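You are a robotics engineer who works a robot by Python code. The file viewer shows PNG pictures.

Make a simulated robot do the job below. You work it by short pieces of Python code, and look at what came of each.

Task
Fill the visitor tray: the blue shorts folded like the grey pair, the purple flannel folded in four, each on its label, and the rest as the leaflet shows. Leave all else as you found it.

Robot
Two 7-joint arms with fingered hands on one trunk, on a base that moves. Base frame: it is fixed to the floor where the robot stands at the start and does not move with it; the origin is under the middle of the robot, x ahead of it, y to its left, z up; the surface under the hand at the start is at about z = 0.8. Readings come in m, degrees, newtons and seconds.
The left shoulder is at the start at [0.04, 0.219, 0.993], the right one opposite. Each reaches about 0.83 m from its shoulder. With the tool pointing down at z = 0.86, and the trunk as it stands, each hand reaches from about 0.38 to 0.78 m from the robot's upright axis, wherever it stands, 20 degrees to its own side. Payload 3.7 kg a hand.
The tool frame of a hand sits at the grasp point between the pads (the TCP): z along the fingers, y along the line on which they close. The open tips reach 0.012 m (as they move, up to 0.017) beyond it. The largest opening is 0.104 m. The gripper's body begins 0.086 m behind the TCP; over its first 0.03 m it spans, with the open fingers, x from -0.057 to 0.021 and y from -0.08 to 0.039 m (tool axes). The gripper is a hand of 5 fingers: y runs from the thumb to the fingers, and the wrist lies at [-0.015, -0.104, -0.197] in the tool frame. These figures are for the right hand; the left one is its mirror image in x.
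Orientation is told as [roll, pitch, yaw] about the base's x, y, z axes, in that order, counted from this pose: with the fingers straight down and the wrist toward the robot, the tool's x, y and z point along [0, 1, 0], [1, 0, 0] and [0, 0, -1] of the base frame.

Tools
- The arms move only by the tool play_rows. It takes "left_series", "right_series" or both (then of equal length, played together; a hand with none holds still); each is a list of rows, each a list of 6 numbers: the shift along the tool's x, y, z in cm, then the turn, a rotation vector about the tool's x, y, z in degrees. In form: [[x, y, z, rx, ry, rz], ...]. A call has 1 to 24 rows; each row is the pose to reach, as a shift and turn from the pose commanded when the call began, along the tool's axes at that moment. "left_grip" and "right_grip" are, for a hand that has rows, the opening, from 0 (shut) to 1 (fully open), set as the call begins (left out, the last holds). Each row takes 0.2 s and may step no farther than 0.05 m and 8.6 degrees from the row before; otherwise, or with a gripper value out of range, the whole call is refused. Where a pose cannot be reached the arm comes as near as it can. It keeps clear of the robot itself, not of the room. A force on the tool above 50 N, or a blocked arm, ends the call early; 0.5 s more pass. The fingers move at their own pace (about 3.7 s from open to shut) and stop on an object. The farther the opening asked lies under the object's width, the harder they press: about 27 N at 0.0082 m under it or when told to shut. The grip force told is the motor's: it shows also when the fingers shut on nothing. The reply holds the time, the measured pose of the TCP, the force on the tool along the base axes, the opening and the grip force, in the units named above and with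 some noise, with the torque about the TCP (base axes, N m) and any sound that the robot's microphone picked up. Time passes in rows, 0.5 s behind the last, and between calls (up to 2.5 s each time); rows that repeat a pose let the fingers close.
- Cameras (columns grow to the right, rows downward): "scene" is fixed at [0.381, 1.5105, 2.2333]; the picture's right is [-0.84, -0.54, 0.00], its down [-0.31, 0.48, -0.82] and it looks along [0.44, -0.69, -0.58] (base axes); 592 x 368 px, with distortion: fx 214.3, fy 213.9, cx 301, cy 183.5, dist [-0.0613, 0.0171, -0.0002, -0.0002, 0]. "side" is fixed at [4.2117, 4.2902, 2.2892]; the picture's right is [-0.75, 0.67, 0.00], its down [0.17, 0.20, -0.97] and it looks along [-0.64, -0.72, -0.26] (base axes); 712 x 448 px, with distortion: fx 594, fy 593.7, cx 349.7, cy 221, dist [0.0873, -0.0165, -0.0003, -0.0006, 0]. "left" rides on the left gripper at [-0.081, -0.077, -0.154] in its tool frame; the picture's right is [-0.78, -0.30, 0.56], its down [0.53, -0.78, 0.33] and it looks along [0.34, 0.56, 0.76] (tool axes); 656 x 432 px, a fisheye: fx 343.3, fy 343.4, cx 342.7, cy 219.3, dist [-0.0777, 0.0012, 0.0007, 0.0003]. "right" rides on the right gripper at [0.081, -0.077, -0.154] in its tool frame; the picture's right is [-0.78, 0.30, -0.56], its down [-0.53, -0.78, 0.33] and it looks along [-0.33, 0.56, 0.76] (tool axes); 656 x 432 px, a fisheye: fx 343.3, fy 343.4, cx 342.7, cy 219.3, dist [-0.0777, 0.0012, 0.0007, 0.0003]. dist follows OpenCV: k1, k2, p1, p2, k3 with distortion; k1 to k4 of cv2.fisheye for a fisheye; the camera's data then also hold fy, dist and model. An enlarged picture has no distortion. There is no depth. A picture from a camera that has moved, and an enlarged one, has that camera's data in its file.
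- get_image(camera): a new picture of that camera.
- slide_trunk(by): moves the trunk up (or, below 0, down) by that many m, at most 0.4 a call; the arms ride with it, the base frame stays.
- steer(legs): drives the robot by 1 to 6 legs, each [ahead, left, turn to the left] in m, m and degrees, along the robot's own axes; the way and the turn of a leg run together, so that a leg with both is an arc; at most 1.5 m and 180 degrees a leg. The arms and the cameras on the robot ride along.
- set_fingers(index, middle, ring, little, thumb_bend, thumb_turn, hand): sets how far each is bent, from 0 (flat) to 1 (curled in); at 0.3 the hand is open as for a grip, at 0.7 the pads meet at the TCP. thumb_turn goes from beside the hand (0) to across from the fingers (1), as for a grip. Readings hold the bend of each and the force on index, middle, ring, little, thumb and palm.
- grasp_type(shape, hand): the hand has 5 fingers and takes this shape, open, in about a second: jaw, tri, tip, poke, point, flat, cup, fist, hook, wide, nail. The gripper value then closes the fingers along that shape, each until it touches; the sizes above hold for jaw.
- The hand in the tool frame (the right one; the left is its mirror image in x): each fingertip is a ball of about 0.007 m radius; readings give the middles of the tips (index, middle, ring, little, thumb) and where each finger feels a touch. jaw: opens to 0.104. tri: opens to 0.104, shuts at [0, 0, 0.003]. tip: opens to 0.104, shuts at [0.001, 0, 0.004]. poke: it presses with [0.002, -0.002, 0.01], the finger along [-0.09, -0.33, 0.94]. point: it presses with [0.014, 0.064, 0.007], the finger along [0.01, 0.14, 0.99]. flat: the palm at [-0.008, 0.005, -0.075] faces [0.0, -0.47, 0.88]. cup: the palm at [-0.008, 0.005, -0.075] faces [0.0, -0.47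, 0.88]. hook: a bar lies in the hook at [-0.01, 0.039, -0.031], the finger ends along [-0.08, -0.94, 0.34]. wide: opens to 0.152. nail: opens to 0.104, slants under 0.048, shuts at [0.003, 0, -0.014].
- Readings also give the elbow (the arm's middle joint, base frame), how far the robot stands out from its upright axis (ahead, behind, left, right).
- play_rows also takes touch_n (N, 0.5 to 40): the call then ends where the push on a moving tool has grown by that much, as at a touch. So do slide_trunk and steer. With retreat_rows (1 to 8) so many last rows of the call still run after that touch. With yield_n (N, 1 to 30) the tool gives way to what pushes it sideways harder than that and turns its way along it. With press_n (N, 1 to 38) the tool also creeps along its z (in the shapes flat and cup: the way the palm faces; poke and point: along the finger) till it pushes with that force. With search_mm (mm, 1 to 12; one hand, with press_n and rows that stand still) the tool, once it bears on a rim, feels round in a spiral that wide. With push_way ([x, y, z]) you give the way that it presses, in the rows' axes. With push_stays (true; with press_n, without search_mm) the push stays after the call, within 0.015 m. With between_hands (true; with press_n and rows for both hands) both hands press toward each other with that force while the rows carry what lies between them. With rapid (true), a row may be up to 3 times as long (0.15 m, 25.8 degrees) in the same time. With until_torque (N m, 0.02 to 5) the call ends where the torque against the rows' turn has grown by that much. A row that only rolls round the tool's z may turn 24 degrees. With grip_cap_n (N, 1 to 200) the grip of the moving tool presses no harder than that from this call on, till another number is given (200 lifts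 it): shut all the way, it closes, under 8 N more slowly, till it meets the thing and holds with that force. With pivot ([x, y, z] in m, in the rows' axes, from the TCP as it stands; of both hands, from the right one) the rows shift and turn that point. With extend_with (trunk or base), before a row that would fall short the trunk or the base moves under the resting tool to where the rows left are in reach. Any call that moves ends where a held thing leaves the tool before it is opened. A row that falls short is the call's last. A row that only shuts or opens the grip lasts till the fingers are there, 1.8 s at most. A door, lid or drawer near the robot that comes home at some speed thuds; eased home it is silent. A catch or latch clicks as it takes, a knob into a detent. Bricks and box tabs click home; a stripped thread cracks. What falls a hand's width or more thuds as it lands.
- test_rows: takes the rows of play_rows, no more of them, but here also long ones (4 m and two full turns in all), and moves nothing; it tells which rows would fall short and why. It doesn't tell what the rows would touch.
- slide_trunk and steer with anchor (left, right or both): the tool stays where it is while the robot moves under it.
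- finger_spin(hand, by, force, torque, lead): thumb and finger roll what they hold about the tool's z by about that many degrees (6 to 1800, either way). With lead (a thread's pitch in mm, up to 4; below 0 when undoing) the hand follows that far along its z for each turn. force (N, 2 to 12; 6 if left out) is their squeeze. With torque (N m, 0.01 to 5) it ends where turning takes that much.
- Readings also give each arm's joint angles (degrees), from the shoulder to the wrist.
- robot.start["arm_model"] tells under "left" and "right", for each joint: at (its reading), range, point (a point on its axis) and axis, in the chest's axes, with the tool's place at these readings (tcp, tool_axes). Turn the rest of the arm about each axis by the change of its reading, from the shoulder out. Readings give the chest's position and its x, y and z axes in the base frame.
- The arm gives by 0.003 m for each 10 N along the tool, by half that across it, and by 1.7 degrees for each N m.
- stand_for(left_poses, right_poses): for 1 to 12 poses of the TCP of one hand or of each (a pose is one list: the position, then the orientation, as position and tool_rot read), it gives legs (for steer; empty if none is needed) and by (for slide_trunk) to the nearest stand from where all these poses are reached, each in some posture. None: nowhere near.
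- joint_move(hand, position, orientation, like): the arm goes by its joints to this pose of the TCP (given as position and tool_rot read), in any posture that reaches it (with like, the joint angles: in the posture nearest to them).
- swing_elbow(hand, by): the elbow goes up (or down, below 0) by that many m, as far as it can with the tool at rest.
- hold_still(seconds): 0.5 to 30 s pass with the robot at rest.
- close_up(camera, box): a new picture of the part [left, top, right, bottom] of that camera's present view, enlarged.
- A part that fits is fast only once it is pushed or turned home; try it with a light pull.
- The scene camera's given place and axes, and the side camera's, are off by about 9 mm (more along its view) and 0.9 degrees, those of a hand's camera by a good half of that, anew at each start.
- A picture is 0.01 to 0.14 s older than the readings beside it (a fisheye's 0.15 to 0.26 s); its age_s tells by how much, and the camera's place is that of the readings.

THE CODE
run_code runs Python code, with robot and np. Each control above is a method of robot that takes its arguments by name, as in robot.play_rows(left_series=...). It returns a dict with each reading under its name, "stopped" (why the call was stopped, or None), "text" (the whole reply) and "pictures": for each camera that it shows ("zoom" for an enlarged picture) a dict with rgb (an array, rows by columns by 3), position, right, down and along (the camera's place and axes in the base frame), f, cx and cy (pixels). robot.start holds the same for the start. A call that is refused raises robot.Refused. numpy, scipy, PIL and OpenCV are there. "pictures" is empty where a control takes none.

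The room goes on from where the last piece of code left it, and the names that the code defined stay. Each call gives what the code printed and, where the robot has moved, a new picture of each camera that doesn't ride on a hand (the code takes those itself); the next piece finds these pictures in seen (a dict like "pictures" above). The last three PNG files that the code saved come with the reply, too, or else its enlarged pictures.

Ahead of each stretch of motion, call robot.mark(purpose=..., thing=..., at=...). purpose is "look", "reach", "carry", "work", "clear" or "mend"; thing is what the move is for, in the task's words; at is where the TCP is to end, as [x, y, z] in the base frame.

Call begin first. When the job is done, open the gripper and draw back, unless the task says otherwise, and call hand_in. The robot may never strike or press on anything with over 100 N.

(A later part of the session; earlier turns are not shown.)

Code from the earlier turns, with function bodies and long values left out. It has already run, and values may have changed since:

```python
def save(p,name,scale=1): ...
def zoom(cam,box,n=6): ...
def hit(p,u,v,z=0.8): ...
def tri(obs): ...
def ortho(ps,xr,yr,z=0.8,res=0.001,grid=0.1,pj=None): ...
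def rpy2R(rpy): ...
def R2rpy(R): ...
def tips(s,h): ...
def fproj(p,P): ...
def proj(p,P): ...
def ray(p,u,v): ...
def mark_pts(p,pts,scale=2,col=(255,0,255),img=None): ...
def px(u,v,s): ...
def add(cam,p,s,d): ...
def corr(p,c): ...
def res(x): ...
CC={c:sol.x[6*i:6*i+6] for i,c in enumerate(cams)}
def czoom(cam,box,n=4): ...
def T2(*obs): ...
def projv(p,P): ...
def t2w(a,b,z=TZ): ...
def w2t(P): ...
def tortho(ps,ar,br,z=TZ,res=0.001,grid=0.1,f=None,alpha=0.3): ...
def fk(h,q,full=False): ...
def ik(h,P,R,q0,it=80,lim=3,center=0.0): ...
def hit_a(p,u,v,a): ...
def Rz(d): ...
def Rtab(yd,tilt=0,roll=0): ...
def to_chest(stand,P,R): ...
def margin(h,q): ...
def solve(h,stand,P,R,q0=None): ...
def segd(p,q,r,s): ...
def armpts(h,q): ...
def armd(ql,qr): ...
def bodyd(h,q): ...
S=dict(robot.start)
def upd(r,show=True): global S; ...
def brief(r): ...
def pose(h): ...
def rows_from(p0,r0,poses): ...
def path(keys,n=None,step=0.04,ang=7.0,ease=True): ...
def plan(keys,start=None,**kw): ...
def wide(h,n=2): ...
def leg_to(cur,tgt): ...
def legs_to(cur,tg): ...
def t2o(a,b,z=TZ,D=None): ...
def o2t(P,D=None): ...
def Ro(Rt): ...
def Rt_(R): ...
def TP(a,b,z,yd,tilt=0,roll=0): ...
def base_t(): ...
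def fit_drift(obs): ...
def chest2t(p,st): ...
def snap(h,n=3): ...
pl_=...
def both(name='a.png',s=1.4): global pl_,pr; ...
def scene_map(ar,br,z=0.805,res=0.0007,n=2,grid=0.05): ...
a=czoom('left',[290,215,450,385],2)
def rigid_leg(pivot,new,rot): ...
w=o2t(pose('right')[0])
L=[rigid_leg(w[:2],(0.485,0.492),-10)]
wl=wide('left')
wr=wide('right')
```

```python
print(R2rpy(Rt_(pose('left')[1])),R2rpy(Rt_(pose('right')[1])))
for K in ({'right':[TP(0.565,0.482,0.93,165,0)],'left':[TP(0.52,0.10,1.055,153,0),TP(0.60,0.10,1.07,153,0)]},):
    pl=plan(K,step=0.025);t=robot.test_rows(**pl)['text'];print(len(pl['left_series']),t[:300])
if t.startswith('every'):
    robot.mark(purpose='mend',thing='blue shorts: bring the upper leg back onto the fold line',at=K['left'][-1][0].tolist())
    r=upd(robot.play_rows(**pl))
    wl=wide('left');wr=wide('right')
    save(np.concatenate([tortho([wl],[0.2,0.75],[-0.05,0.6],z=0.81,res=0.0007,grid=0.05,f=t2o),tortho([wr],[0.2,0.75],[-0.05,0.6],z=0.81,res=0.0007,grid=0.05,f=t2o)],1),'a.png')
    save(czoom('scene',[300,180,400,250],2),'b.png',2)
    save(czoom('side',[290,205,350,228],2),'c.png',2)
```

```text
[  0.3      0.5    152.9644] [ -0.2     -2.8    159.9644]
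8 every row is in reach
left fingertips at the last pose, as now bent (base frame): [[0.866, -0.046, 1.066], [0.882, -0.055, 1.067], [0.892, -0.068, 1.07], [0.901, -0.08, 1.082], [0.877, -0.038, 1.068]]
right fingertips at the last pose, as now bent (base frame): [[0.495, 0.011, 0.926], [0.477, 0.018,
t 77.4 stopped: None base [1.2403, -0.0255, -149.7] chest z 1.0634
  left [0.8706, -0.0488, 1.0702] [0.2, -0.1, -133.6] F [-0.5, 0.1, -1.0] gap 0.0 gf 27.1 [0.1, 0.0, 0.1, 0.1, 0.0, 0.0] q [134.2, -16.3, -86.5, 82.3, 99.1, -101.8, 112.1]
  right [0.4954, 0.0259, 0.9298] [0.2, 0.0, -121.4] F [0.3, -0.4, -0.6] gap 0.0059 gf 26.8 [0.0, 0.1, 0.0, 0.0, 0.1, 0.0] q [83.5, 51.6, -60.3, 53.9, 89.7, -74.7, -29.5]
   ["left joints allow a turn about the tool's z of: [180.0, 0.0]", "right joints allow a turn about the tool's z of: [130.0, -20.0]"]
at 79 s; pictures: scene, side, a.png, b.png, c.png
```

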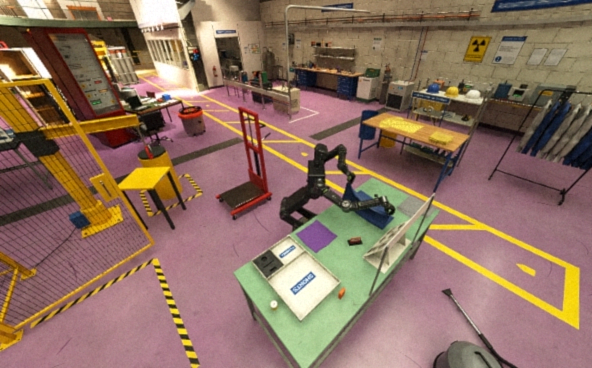

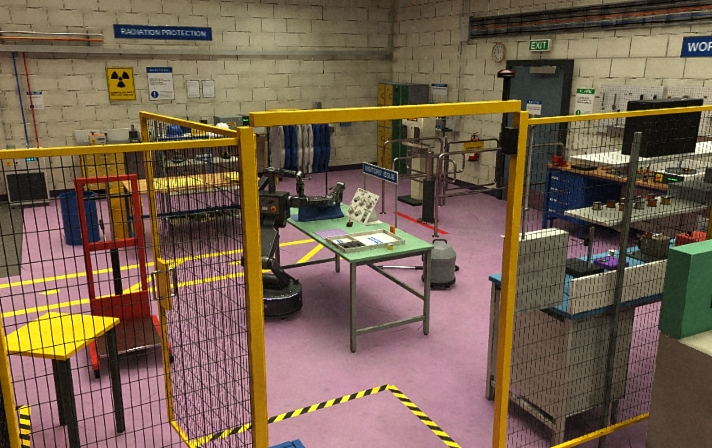

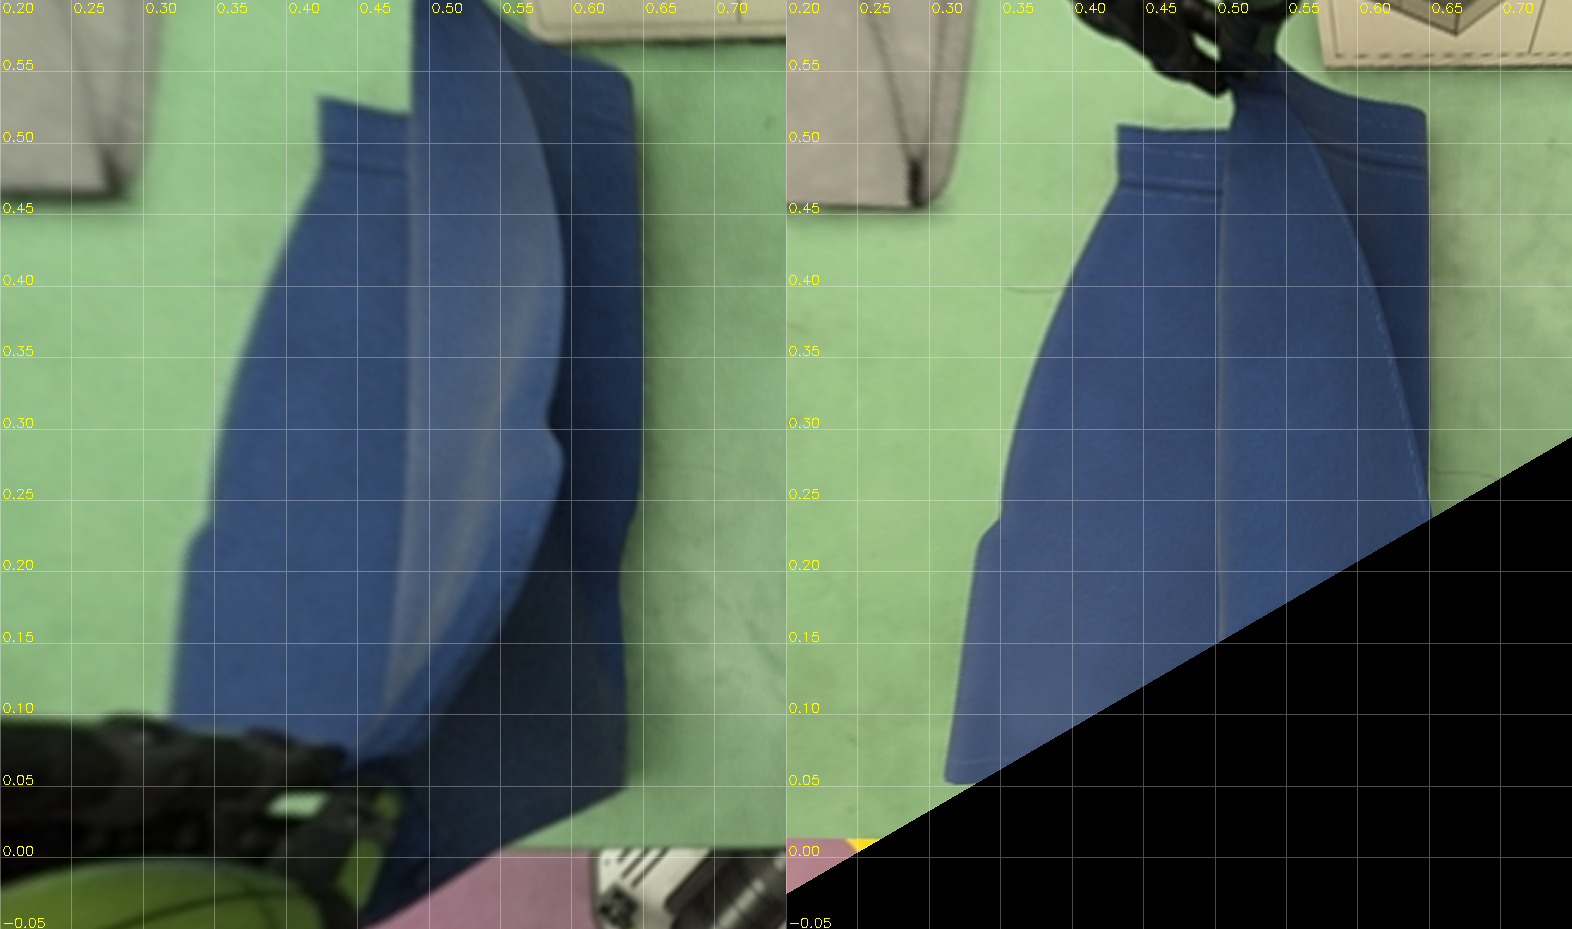

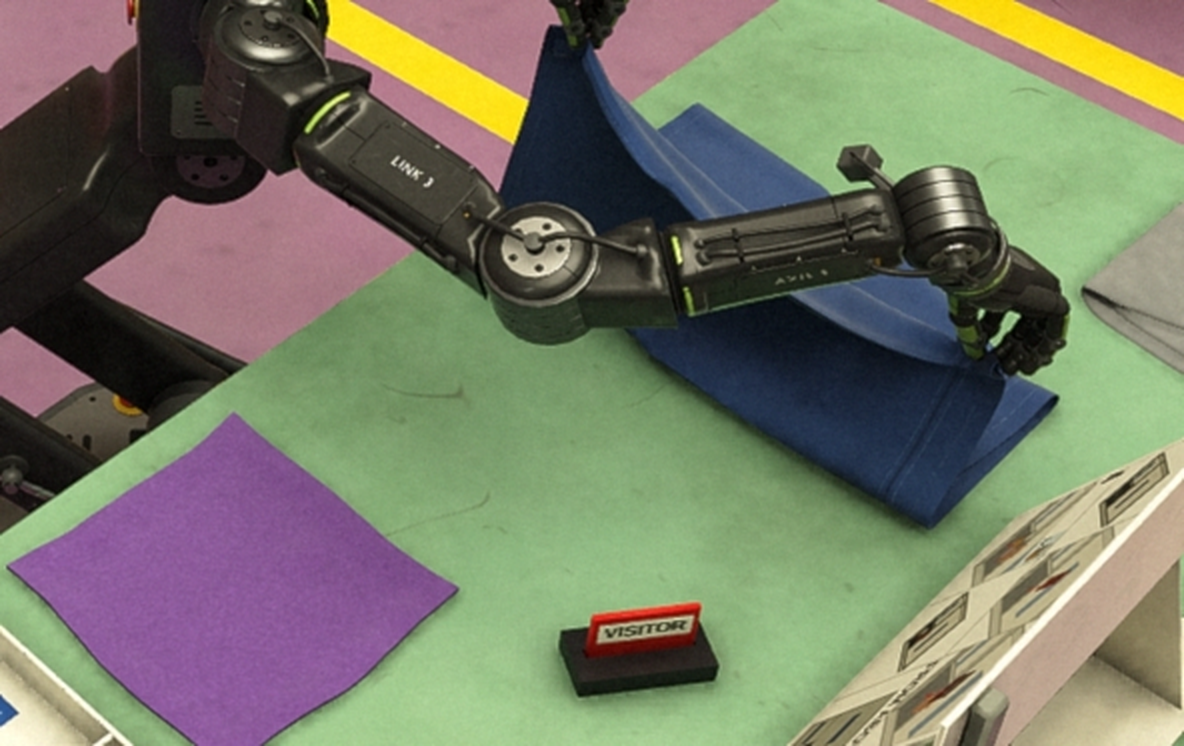

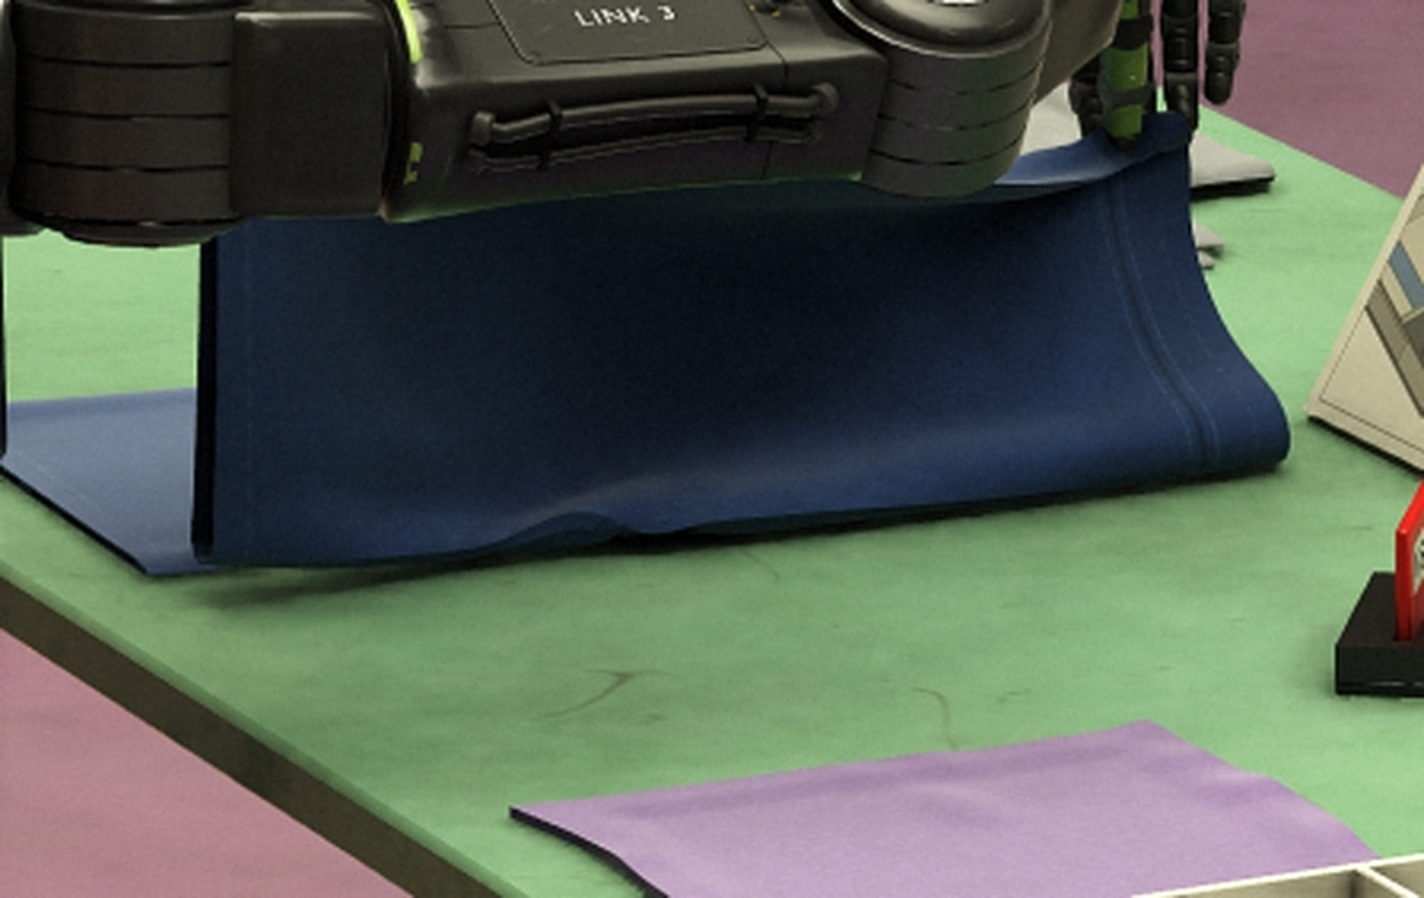

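```python
kr=[TP(0.545,0.482,0.922,165,0),TP(0.52,0.482,0.903,166,0),TP(0.485,0.482,0.87,167,0),TP(0.452,0.483,0.835,168,0)]
kl=[TP(0.555,0.10,1.05,155,0),TP(0.50,0.099,1.015,158,0),TP(0.42,0.096,0.93,163,-3),TP(0.335,0.093,0.838,168,-8)]
K={'right':kr,'left':kl}
pl=plan(K,step=0.024);t=robot.test_rows(**pl)['text'];print(len(pl['left_series']),t[:300])
if t.startswith('every'):
    robot.mark(purpose='work',thing='blue shorts: lay the right leg on the left',at=K['left'][-1][0].tolist())
    r=upd(robot.play_rows(**pl))
    wl=wide('left');wr=wide('right')
    save(np.concatenate([tortho([wl],[0.2,0.75],[-0.05,0.6],z=0.81,res=0.0007,grid=0.05,f=t2o),tortho([wr],[0.2,0.75],[-0.05,0.6],z=0.81,res=0.0007,grid=0.05,f=t2o)],1),'a.png')
    both('b.png')
    save(czoom('side',[285,200,350,228],2),'c.png',2)
```

```text
17 every row is in reach
left fingertips at the last pose, as now bent (base frame): [[0.797, -0.303, 0.833], [0.815, -0.307, 0.835], [0.828, -0.318, 0.837], [0.839, -0.328, 0.849], [0.806, -0.293, 0.837]]
right fingertips at the last pose, as now bent (base frame): [[0.461, -0.098, 0.831], [0.443, -0.
t 83.2 stopped: None base [1.2403, -0.0255, -149.7] chest z 1.0638
  left [0.8028, -0.3047, 0.8372] [-0.2, 7.8, -118.4] F [-0.1, 0.3, -0.2] gap 0.0 gf 27.4 [0.0, 0.0, 0.0, 0.0, 0.0, 0.0] q [103.2, 10.5, -110.0, 89.4, 75.3, -82.5, 112.1]
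  right [0.4589, -0.082, 0.8354] [-0.2, 0.0, -118.3] F [0.7, -0.3, 0.0] gap 0.0059 gf 26.9 [0.0, 0.0, 0.0, 0.1, 0.0, 0.0] q [84.6, 22.0, -54.6, 8.9, 84.8, -64.9, -52.8]
   ["left joints allow a turn about the tool's z of: [170.0, -80.0]", "right joints allow a turn about the tool's z of: [0.0, 0.0]"]
at 84 s; pictures: scene, side, a.png, b.png, c.png
```

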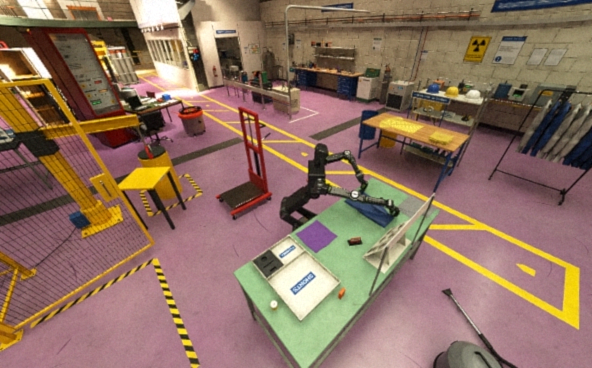

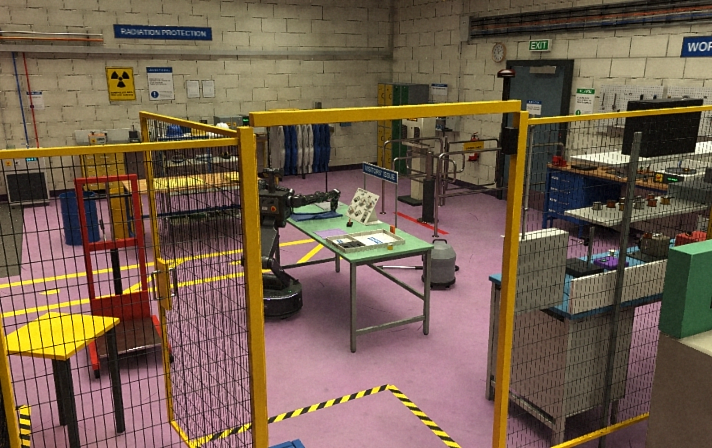

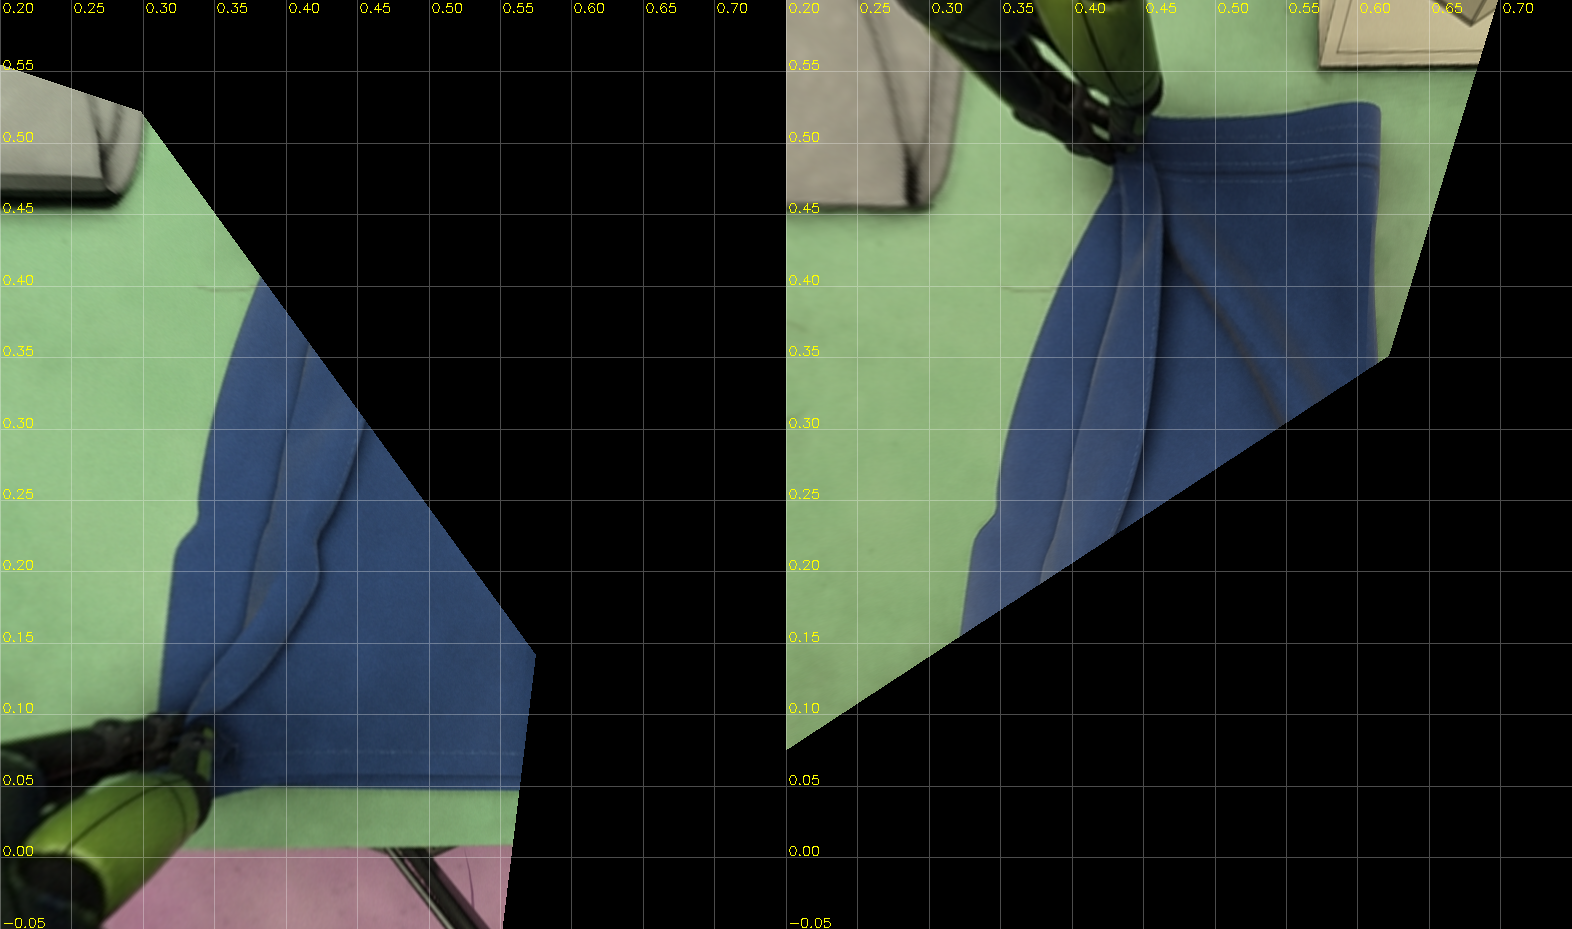

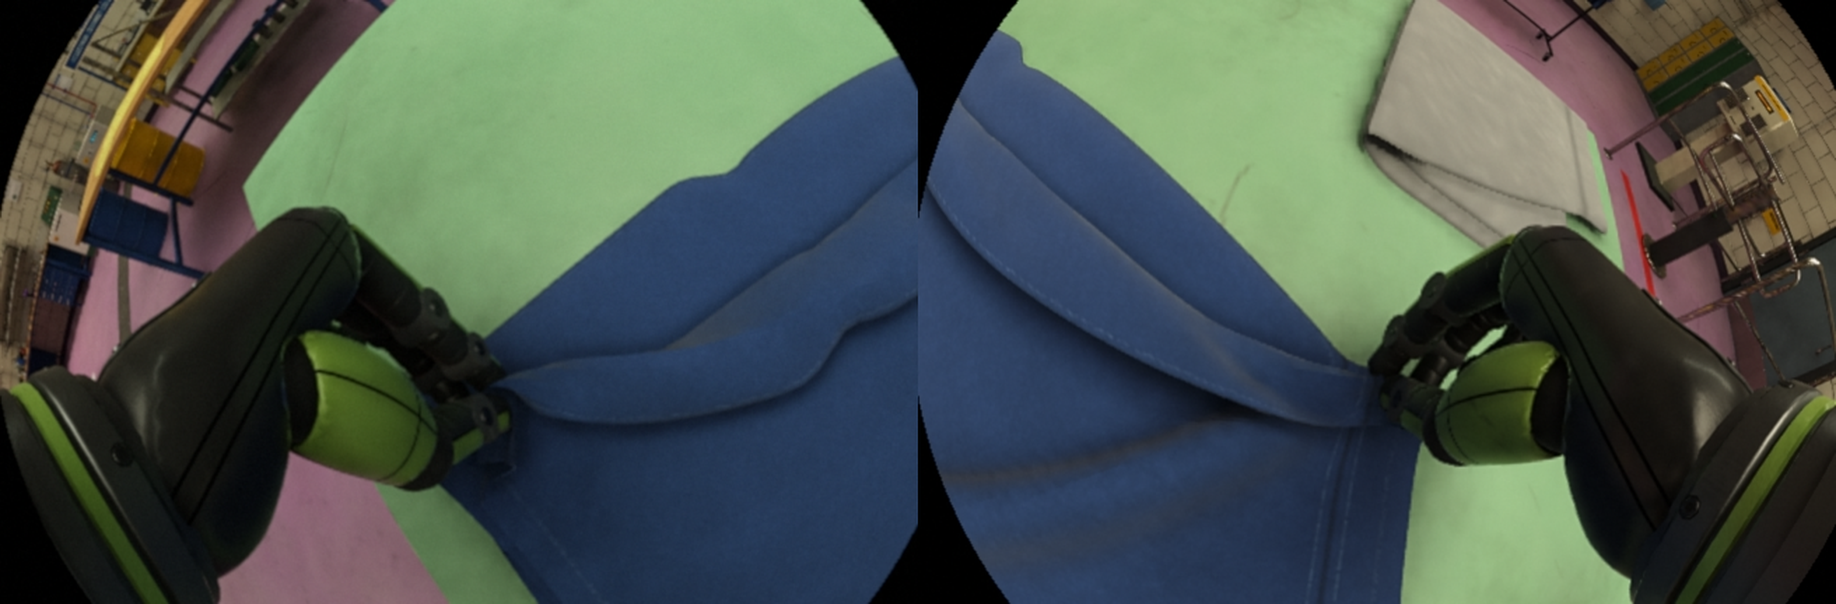

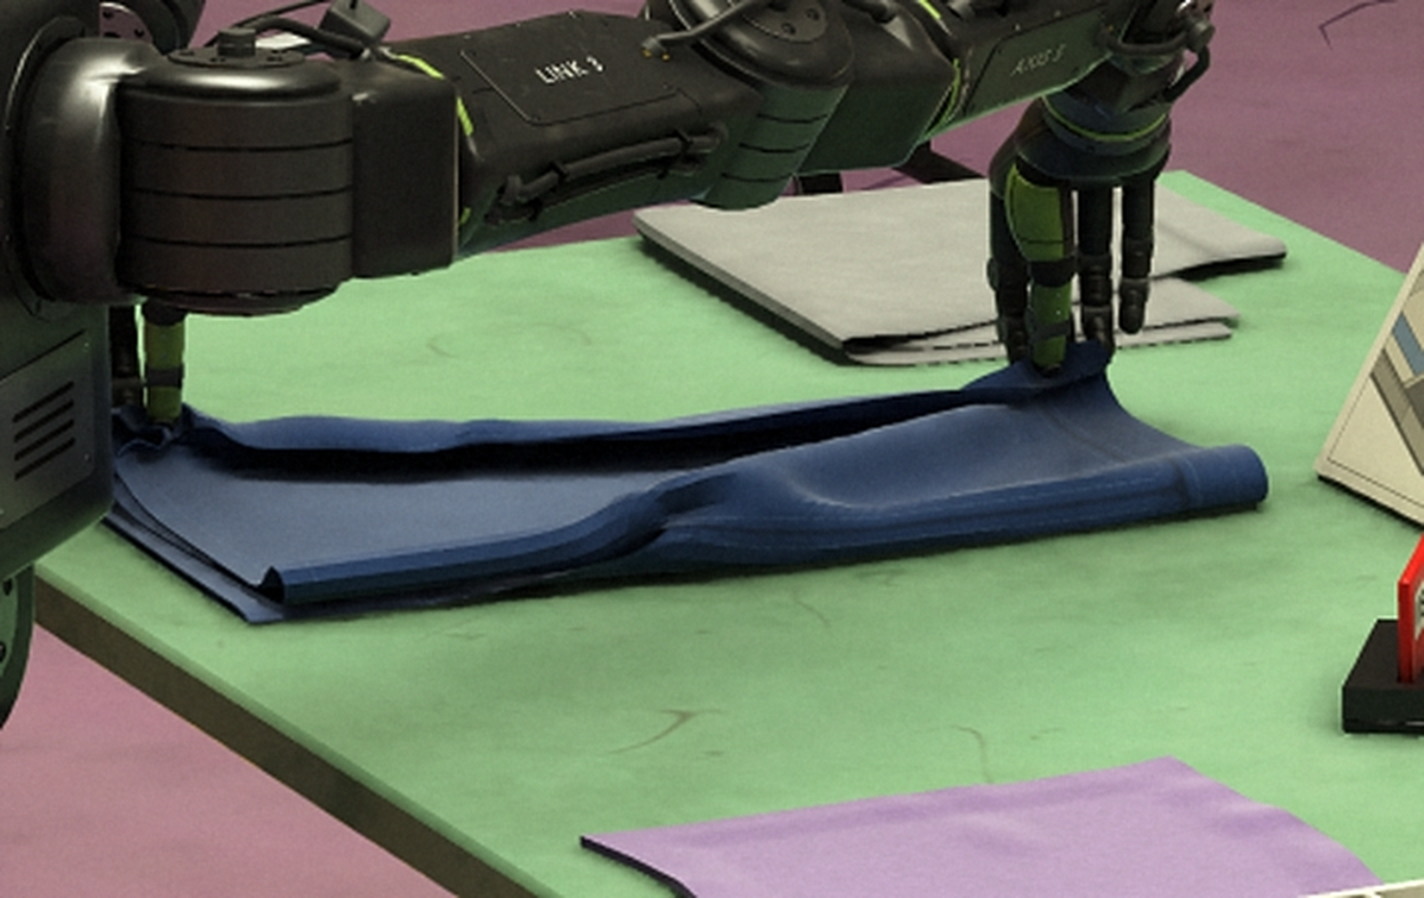

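```python
K={'right':[TP(0.452,0.482,0.825,168,0)],'left':[TP(0.331,0.087,0.826,170,-20)]}
pl=plan(K,step=0.01,ang=5);t=robot.test_rows(**pl)['text'];print(len(pl['left_series']),t[:200])
r=upd(robot.play_rows(**pl),False)
robot.mark(purpose='clear',thing='blue shorts',at=t2o(0.32,0.087,0.92).tolist())
pL=[TP(0.331-0.003*i,0.087,0.826+0.001*i,170,-20) for i in range(1,6)]+path([TP(0.316,0.087,0.831,170,-20),TP(0.305,0.09,0.87,168,-15),TP(0.31,0.12,0.93,155,-3)],n=6)
pR=[TP(0.452,0.482,0.825+0.001*i,168,0) for i in range(1,6)]+path([TP(0.452,0.482,0.83,168,0),TP(0.452,0.48,0.87,166,1),TP(0.48,0.47,0.93,155,3)],n=6)
pl=dict(left_series=rows_from(*pose('left'),pL),right_series=rows_from(*pose('right'),pR));t=robot.test_rows(**pl)['text'];print(t[:200])
r=upd(robot.play_rows(**pl,left_grip=0.5,right_grip=0.5))
wl=wide('left');wr=wide('right')
save(np.concatenate([tortho([wl],[0.2,0.75],[-0.05,0.6],z=0.81,res=0.0007,grid=0.05,f=t2o),tortho([wr],[0.2,0.75],[-0.05,0.6],z=0.81,res=0.0007,grid=0.05,f=t2o)],1),'a.png')
both('b.png')
save(czoom('side',[285,200,350,228],2),'c.png',2)
```

```text
4 every row is in reach
left fingertips at the last pose, as now bent (base frame): [[0.802, -0.309, 0.822], [0.817, -0.313, 0.824], [0.832, -0.323, 0.826], [0.843, -0.335, 0.837], [0.81, -0.299, 0.829]
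every row is in reach
left fingertips at the last pose, as now bent (base frame): [[0.764, -0.319, 0.925], [0.779, -0.327, 0.927], [0.791, -0.34, 0.929], [0.8, -0.352, 0.941], [0.776, -0.311, 0.928]]

t 89.0 stopped: None base [1.2403, -0.0255, -149.7] chest z 1.0642
  left [0.769, -0.3215, 0.9293] [0.0, 3.1, -131.5] F [-0.4, -0.1, 0.1] gap 0.051 gf 0.1 [0.1, 0.1, 0.1, 0.0, 0.1, 0.0] q [110.7, 11.8, -105.7, 84.8, 77.1, -80.8, 92.3]
  right [0.4821, -0.0603, 0.9314] [0.1, -3.2, -131.5] F [0.3, 0.0, -0.4] gap 0.0516 gf 0.1 [0.1, 0.0, 0.0, 0.0, 0.0, 0.0] q [83.0, 42.9, -59.9, 54.9, 77.9, -67.6, -10.9]
   ["left joints allow a turn about the tool's z of: [140.0, -70.0]", "right joints allow a turn about the tool's z of: [100.0, -30.0]"]
at 89 s; pictures: scene, side, a.png, b.png, c.png
```

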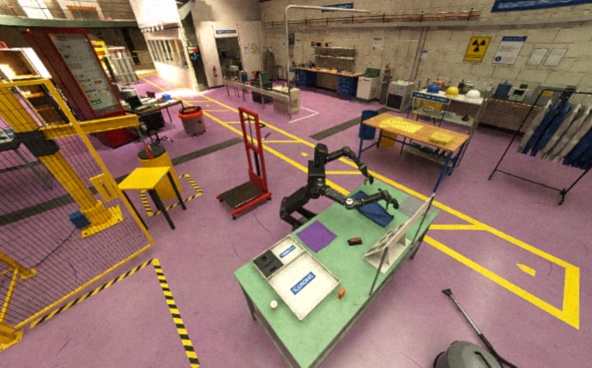

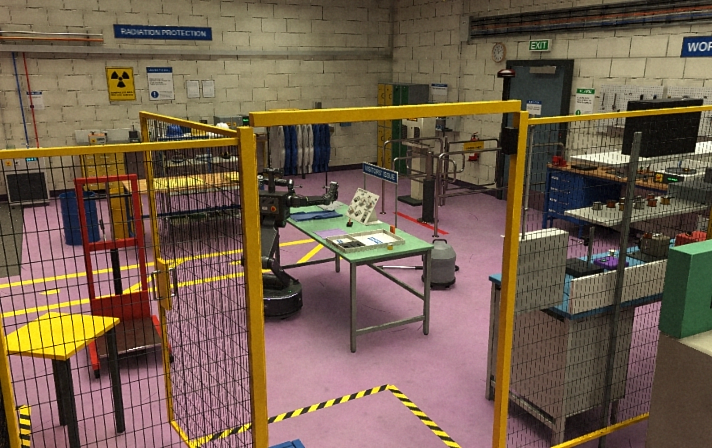

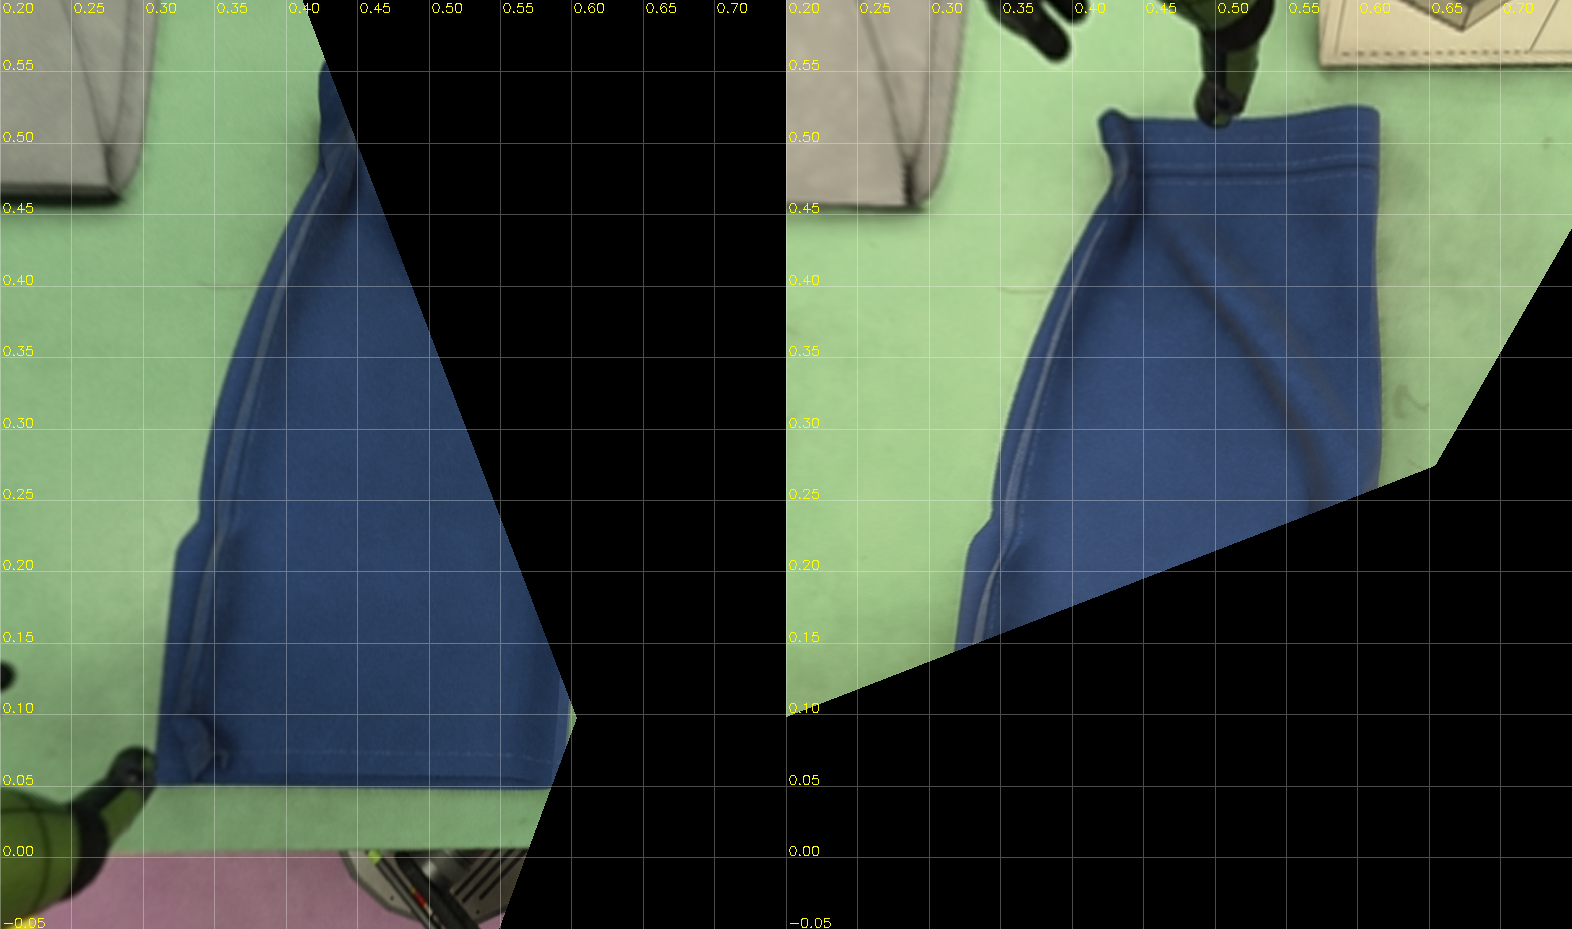

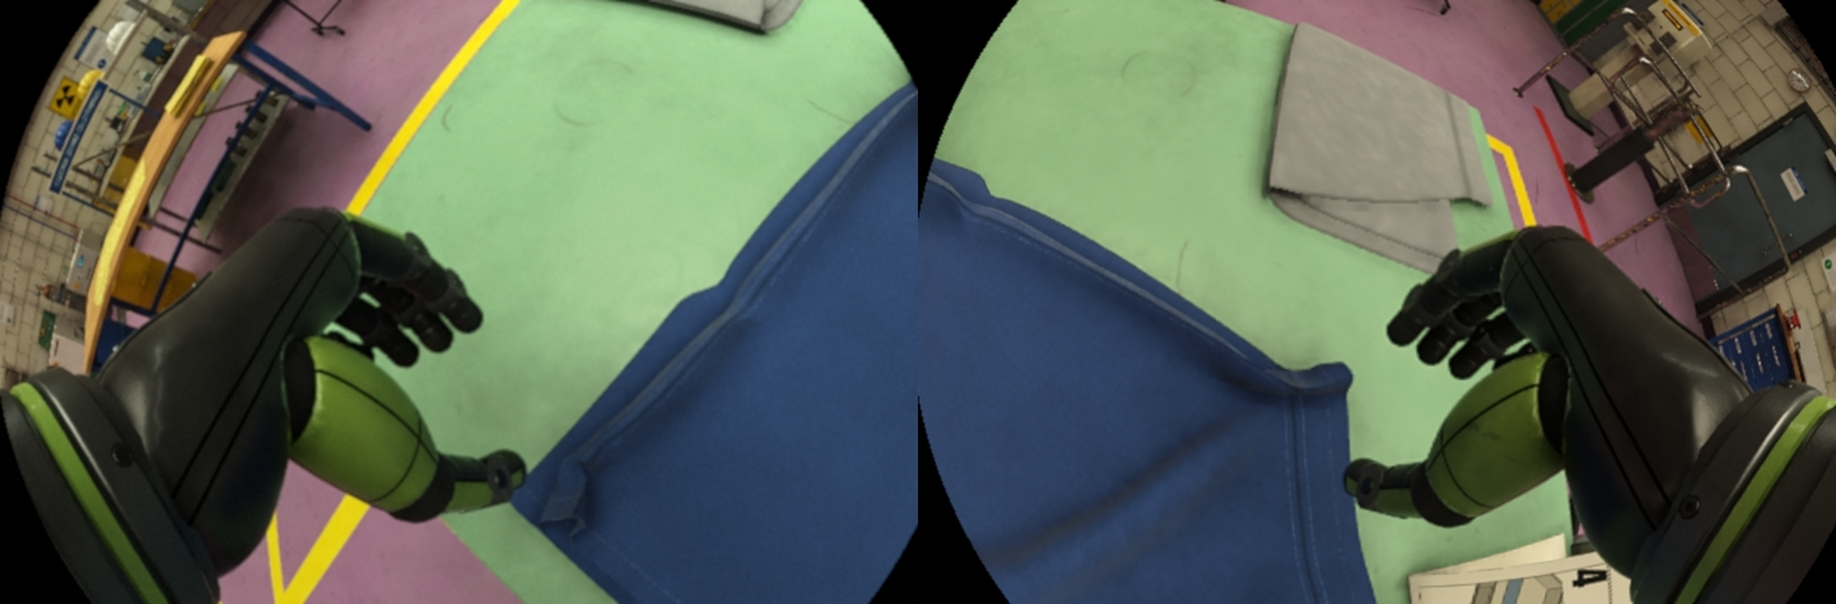

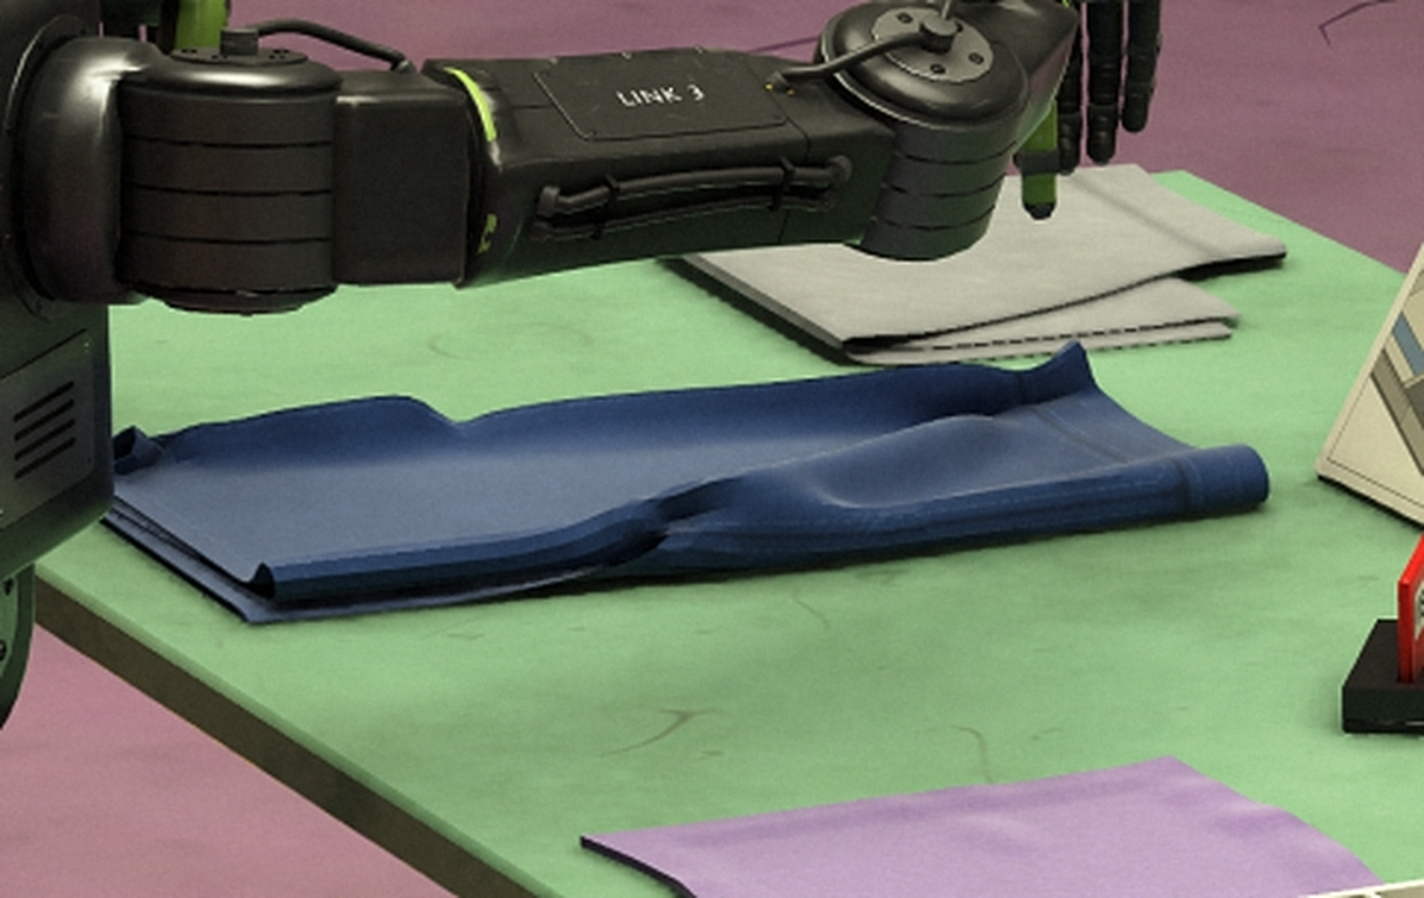

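```python
save(czoom('left',[350,200,560,420],2),'a.png',1.6)
save(czoom('side',[287,204,335,226],3),'b.png',2)
save(czoom('scene',[325,190,400,240],3),'c.png',2)
```

```text
at 89 s; pictures: a.png, b.png, c.png
```

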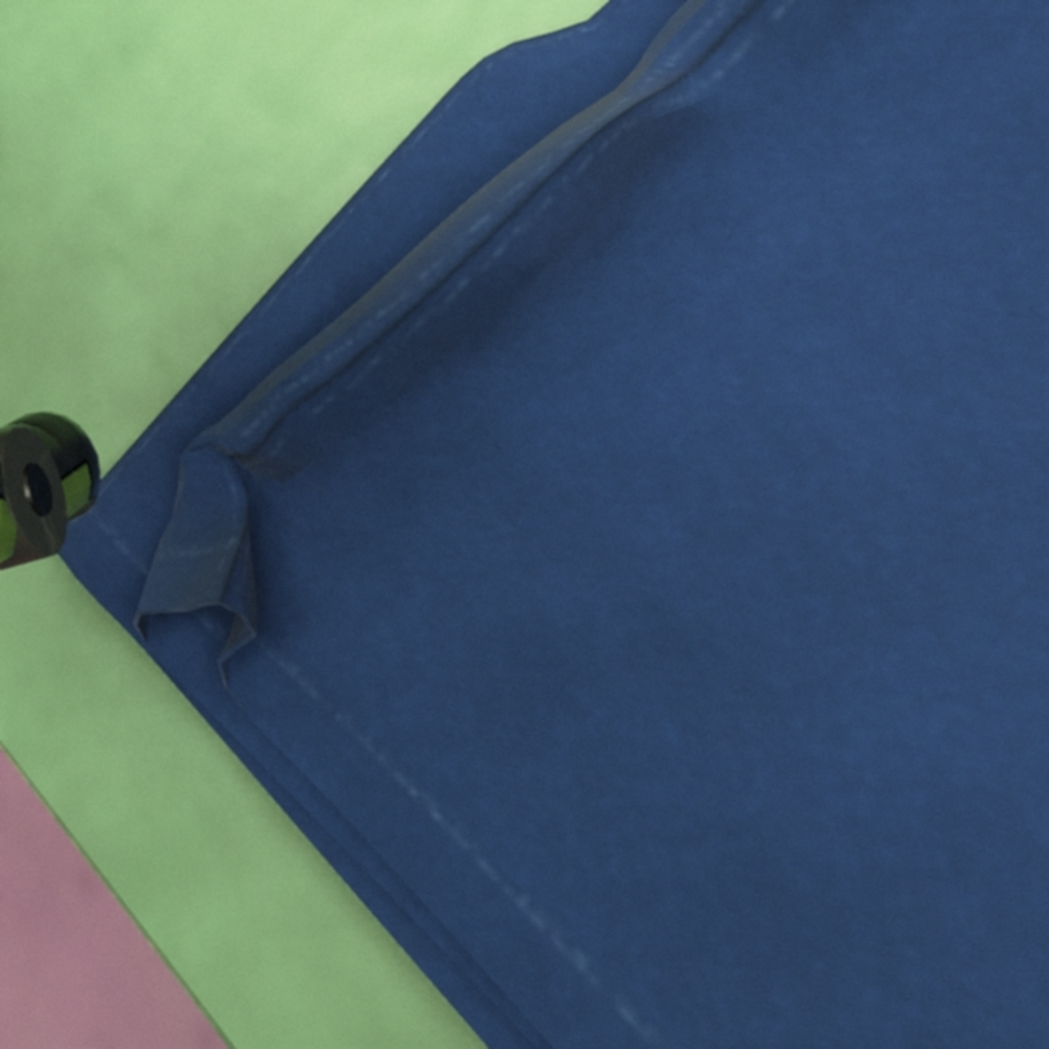

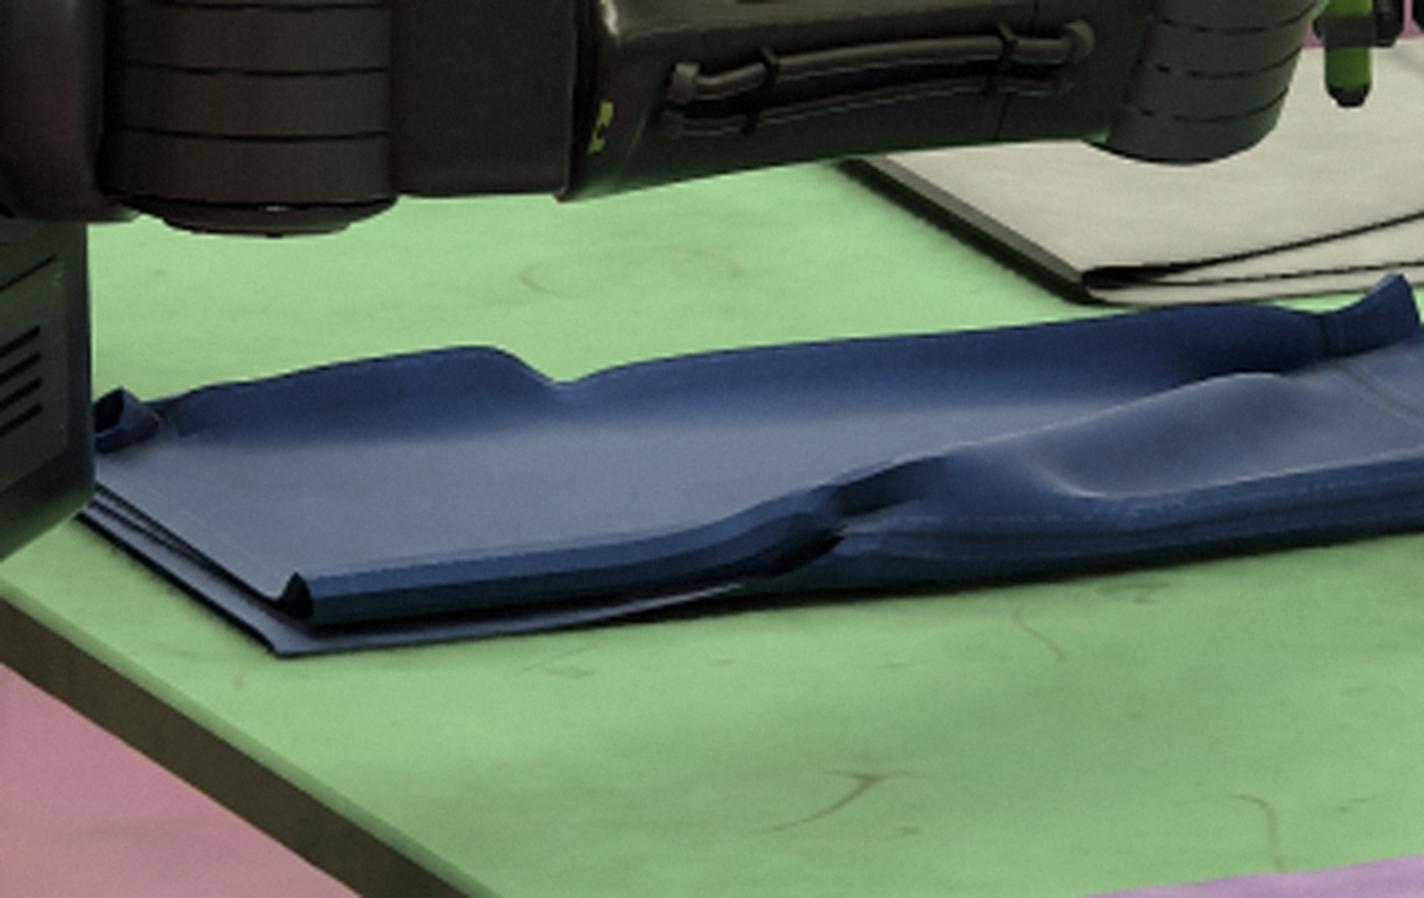

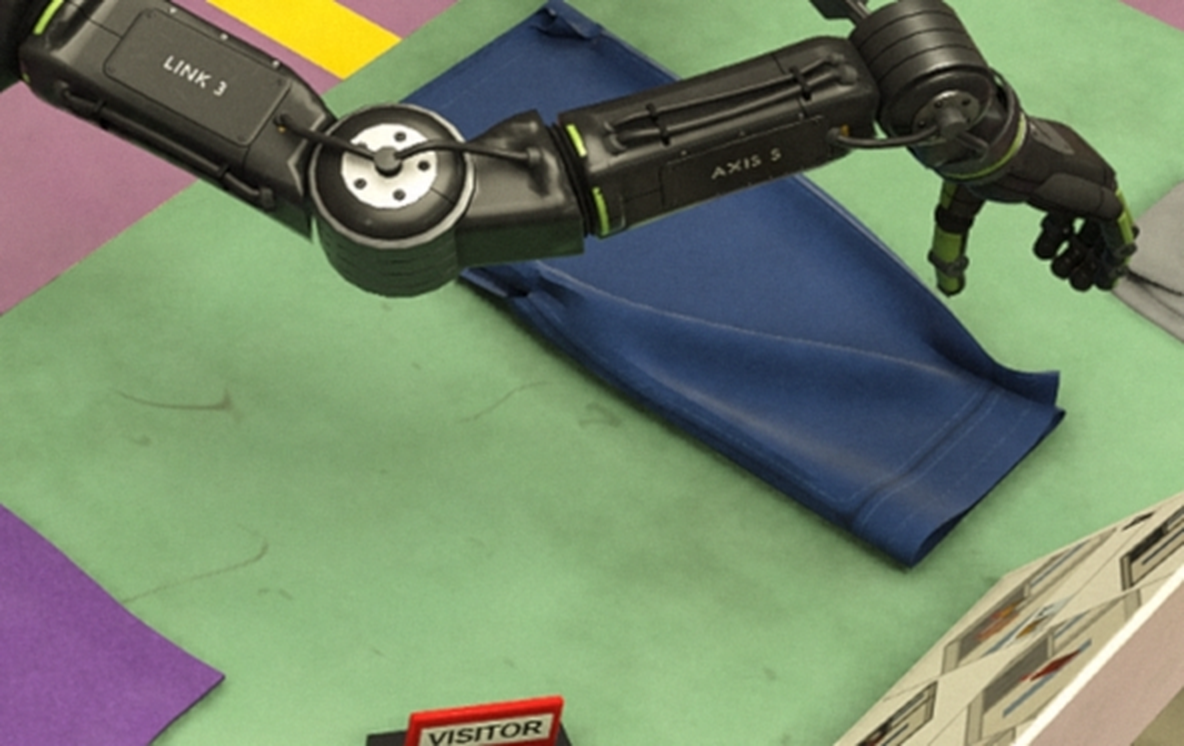

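```python
def RP(x,y,z,yaw,tilt=0):
    """pose in the robot's own frame"""
    bx,by,bh=S['robot x, y, heading']
    return np.array([bx,by,0])+Rz(bh)@np.array([x,y,z]),Rz(bh)@Rtab(yaw,tilt)
K={'left':[RP(0.46,0.098,0.90,-10,1.5)],'right':[RP(0.46,-0.098,0.90,10,1.5)]}
pl=plan(K,step=0.04);t=robot.test_rows(**pl)['text'];print(len(pl['left_series']),t[:300])
if t.startswith('every'):
    robot.mark(purpose='reach',thing='blue shorts, the line of the second fold',at=t2o(0.38,0.252,0.90).tolist())
    r=upd(robot.play_rows(**pl,left_grip=0.65,right_grip=0.65),False)
    L=legs_to(base_t(),[(0.478,-0.208,90)]);print(L)
    r=upd(robot.steer(legs=L))
    print(o2t(pose('left')[0]),o2t(pose('right')[0]),base_t())
    wl=wide('left');wr=wide('right')
    save(np.concatenate([tortho([wl],[0.2,0.75],[-0.05,0.6],z=0.81,res=0.0007,grid=0.05,f=t2o),tortho([wr],[0.2,0.75],[-0.05,0.6],z=0.81,res=0.0007,grid=0.05,f=t2o)],1),'a.png')
    both('b.png')
    save(mark_pts(czoom('scene',[300,160,400,240],2),np.concatenate([tips(S,'left'),tips(S,'right')]),2),'c.png')
```

```text
10 every row is in reach
left fingertips at the last pose, as now bent (base frame): [[0.86, -0.348, 0.897], [0.866, -0.364, 0.897], [0.872, -0.379, 0.901], [0.874, -0.394, 0.913], [0.925, -0.331, 0.896]]
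right fingertips at the last pose, as now bent (base frame): [[0.772, -0.198, 0.895], [0.761, -0.1
[[0.1394173363795592, 0.21923311363435372, -46.76442769273808]]
t 94.8 stopped: None base [1.1297, -0.2596, 163.7] chest z 1.0627
  left [0.6637, -0.221, 0.9009] [0.2, -1.6, 153.6] F [-0.2, 0.2, -0.3] gap 0.0678 gf 0.0 [0.0, 0.0, 0.1, 0.0, 0.1, 0.0] q [112.7, 39.9, -109.1, 123.1, 63.2, -67.0, 81.1]
  right [0.7182, -0.0303, 0.8991] [0.0, -1.3, 173.9] F [-0.1, -0.3, -0.2] gap 0.0678 gf 0.1 [0.0, 0.0, 0.1, 0.0, 0.1, 0.0] q [78.6, 40.6, -70.4, 123.0, 53.3, -90.3, 65.9]
[0.3766 0.2497 0.9009] [0.5749 0.2515 0.8991] [ 0.4716 -0.2081 90.1644]
at 95 s; pictures: scene, side, a.png, b.png, c.png
```

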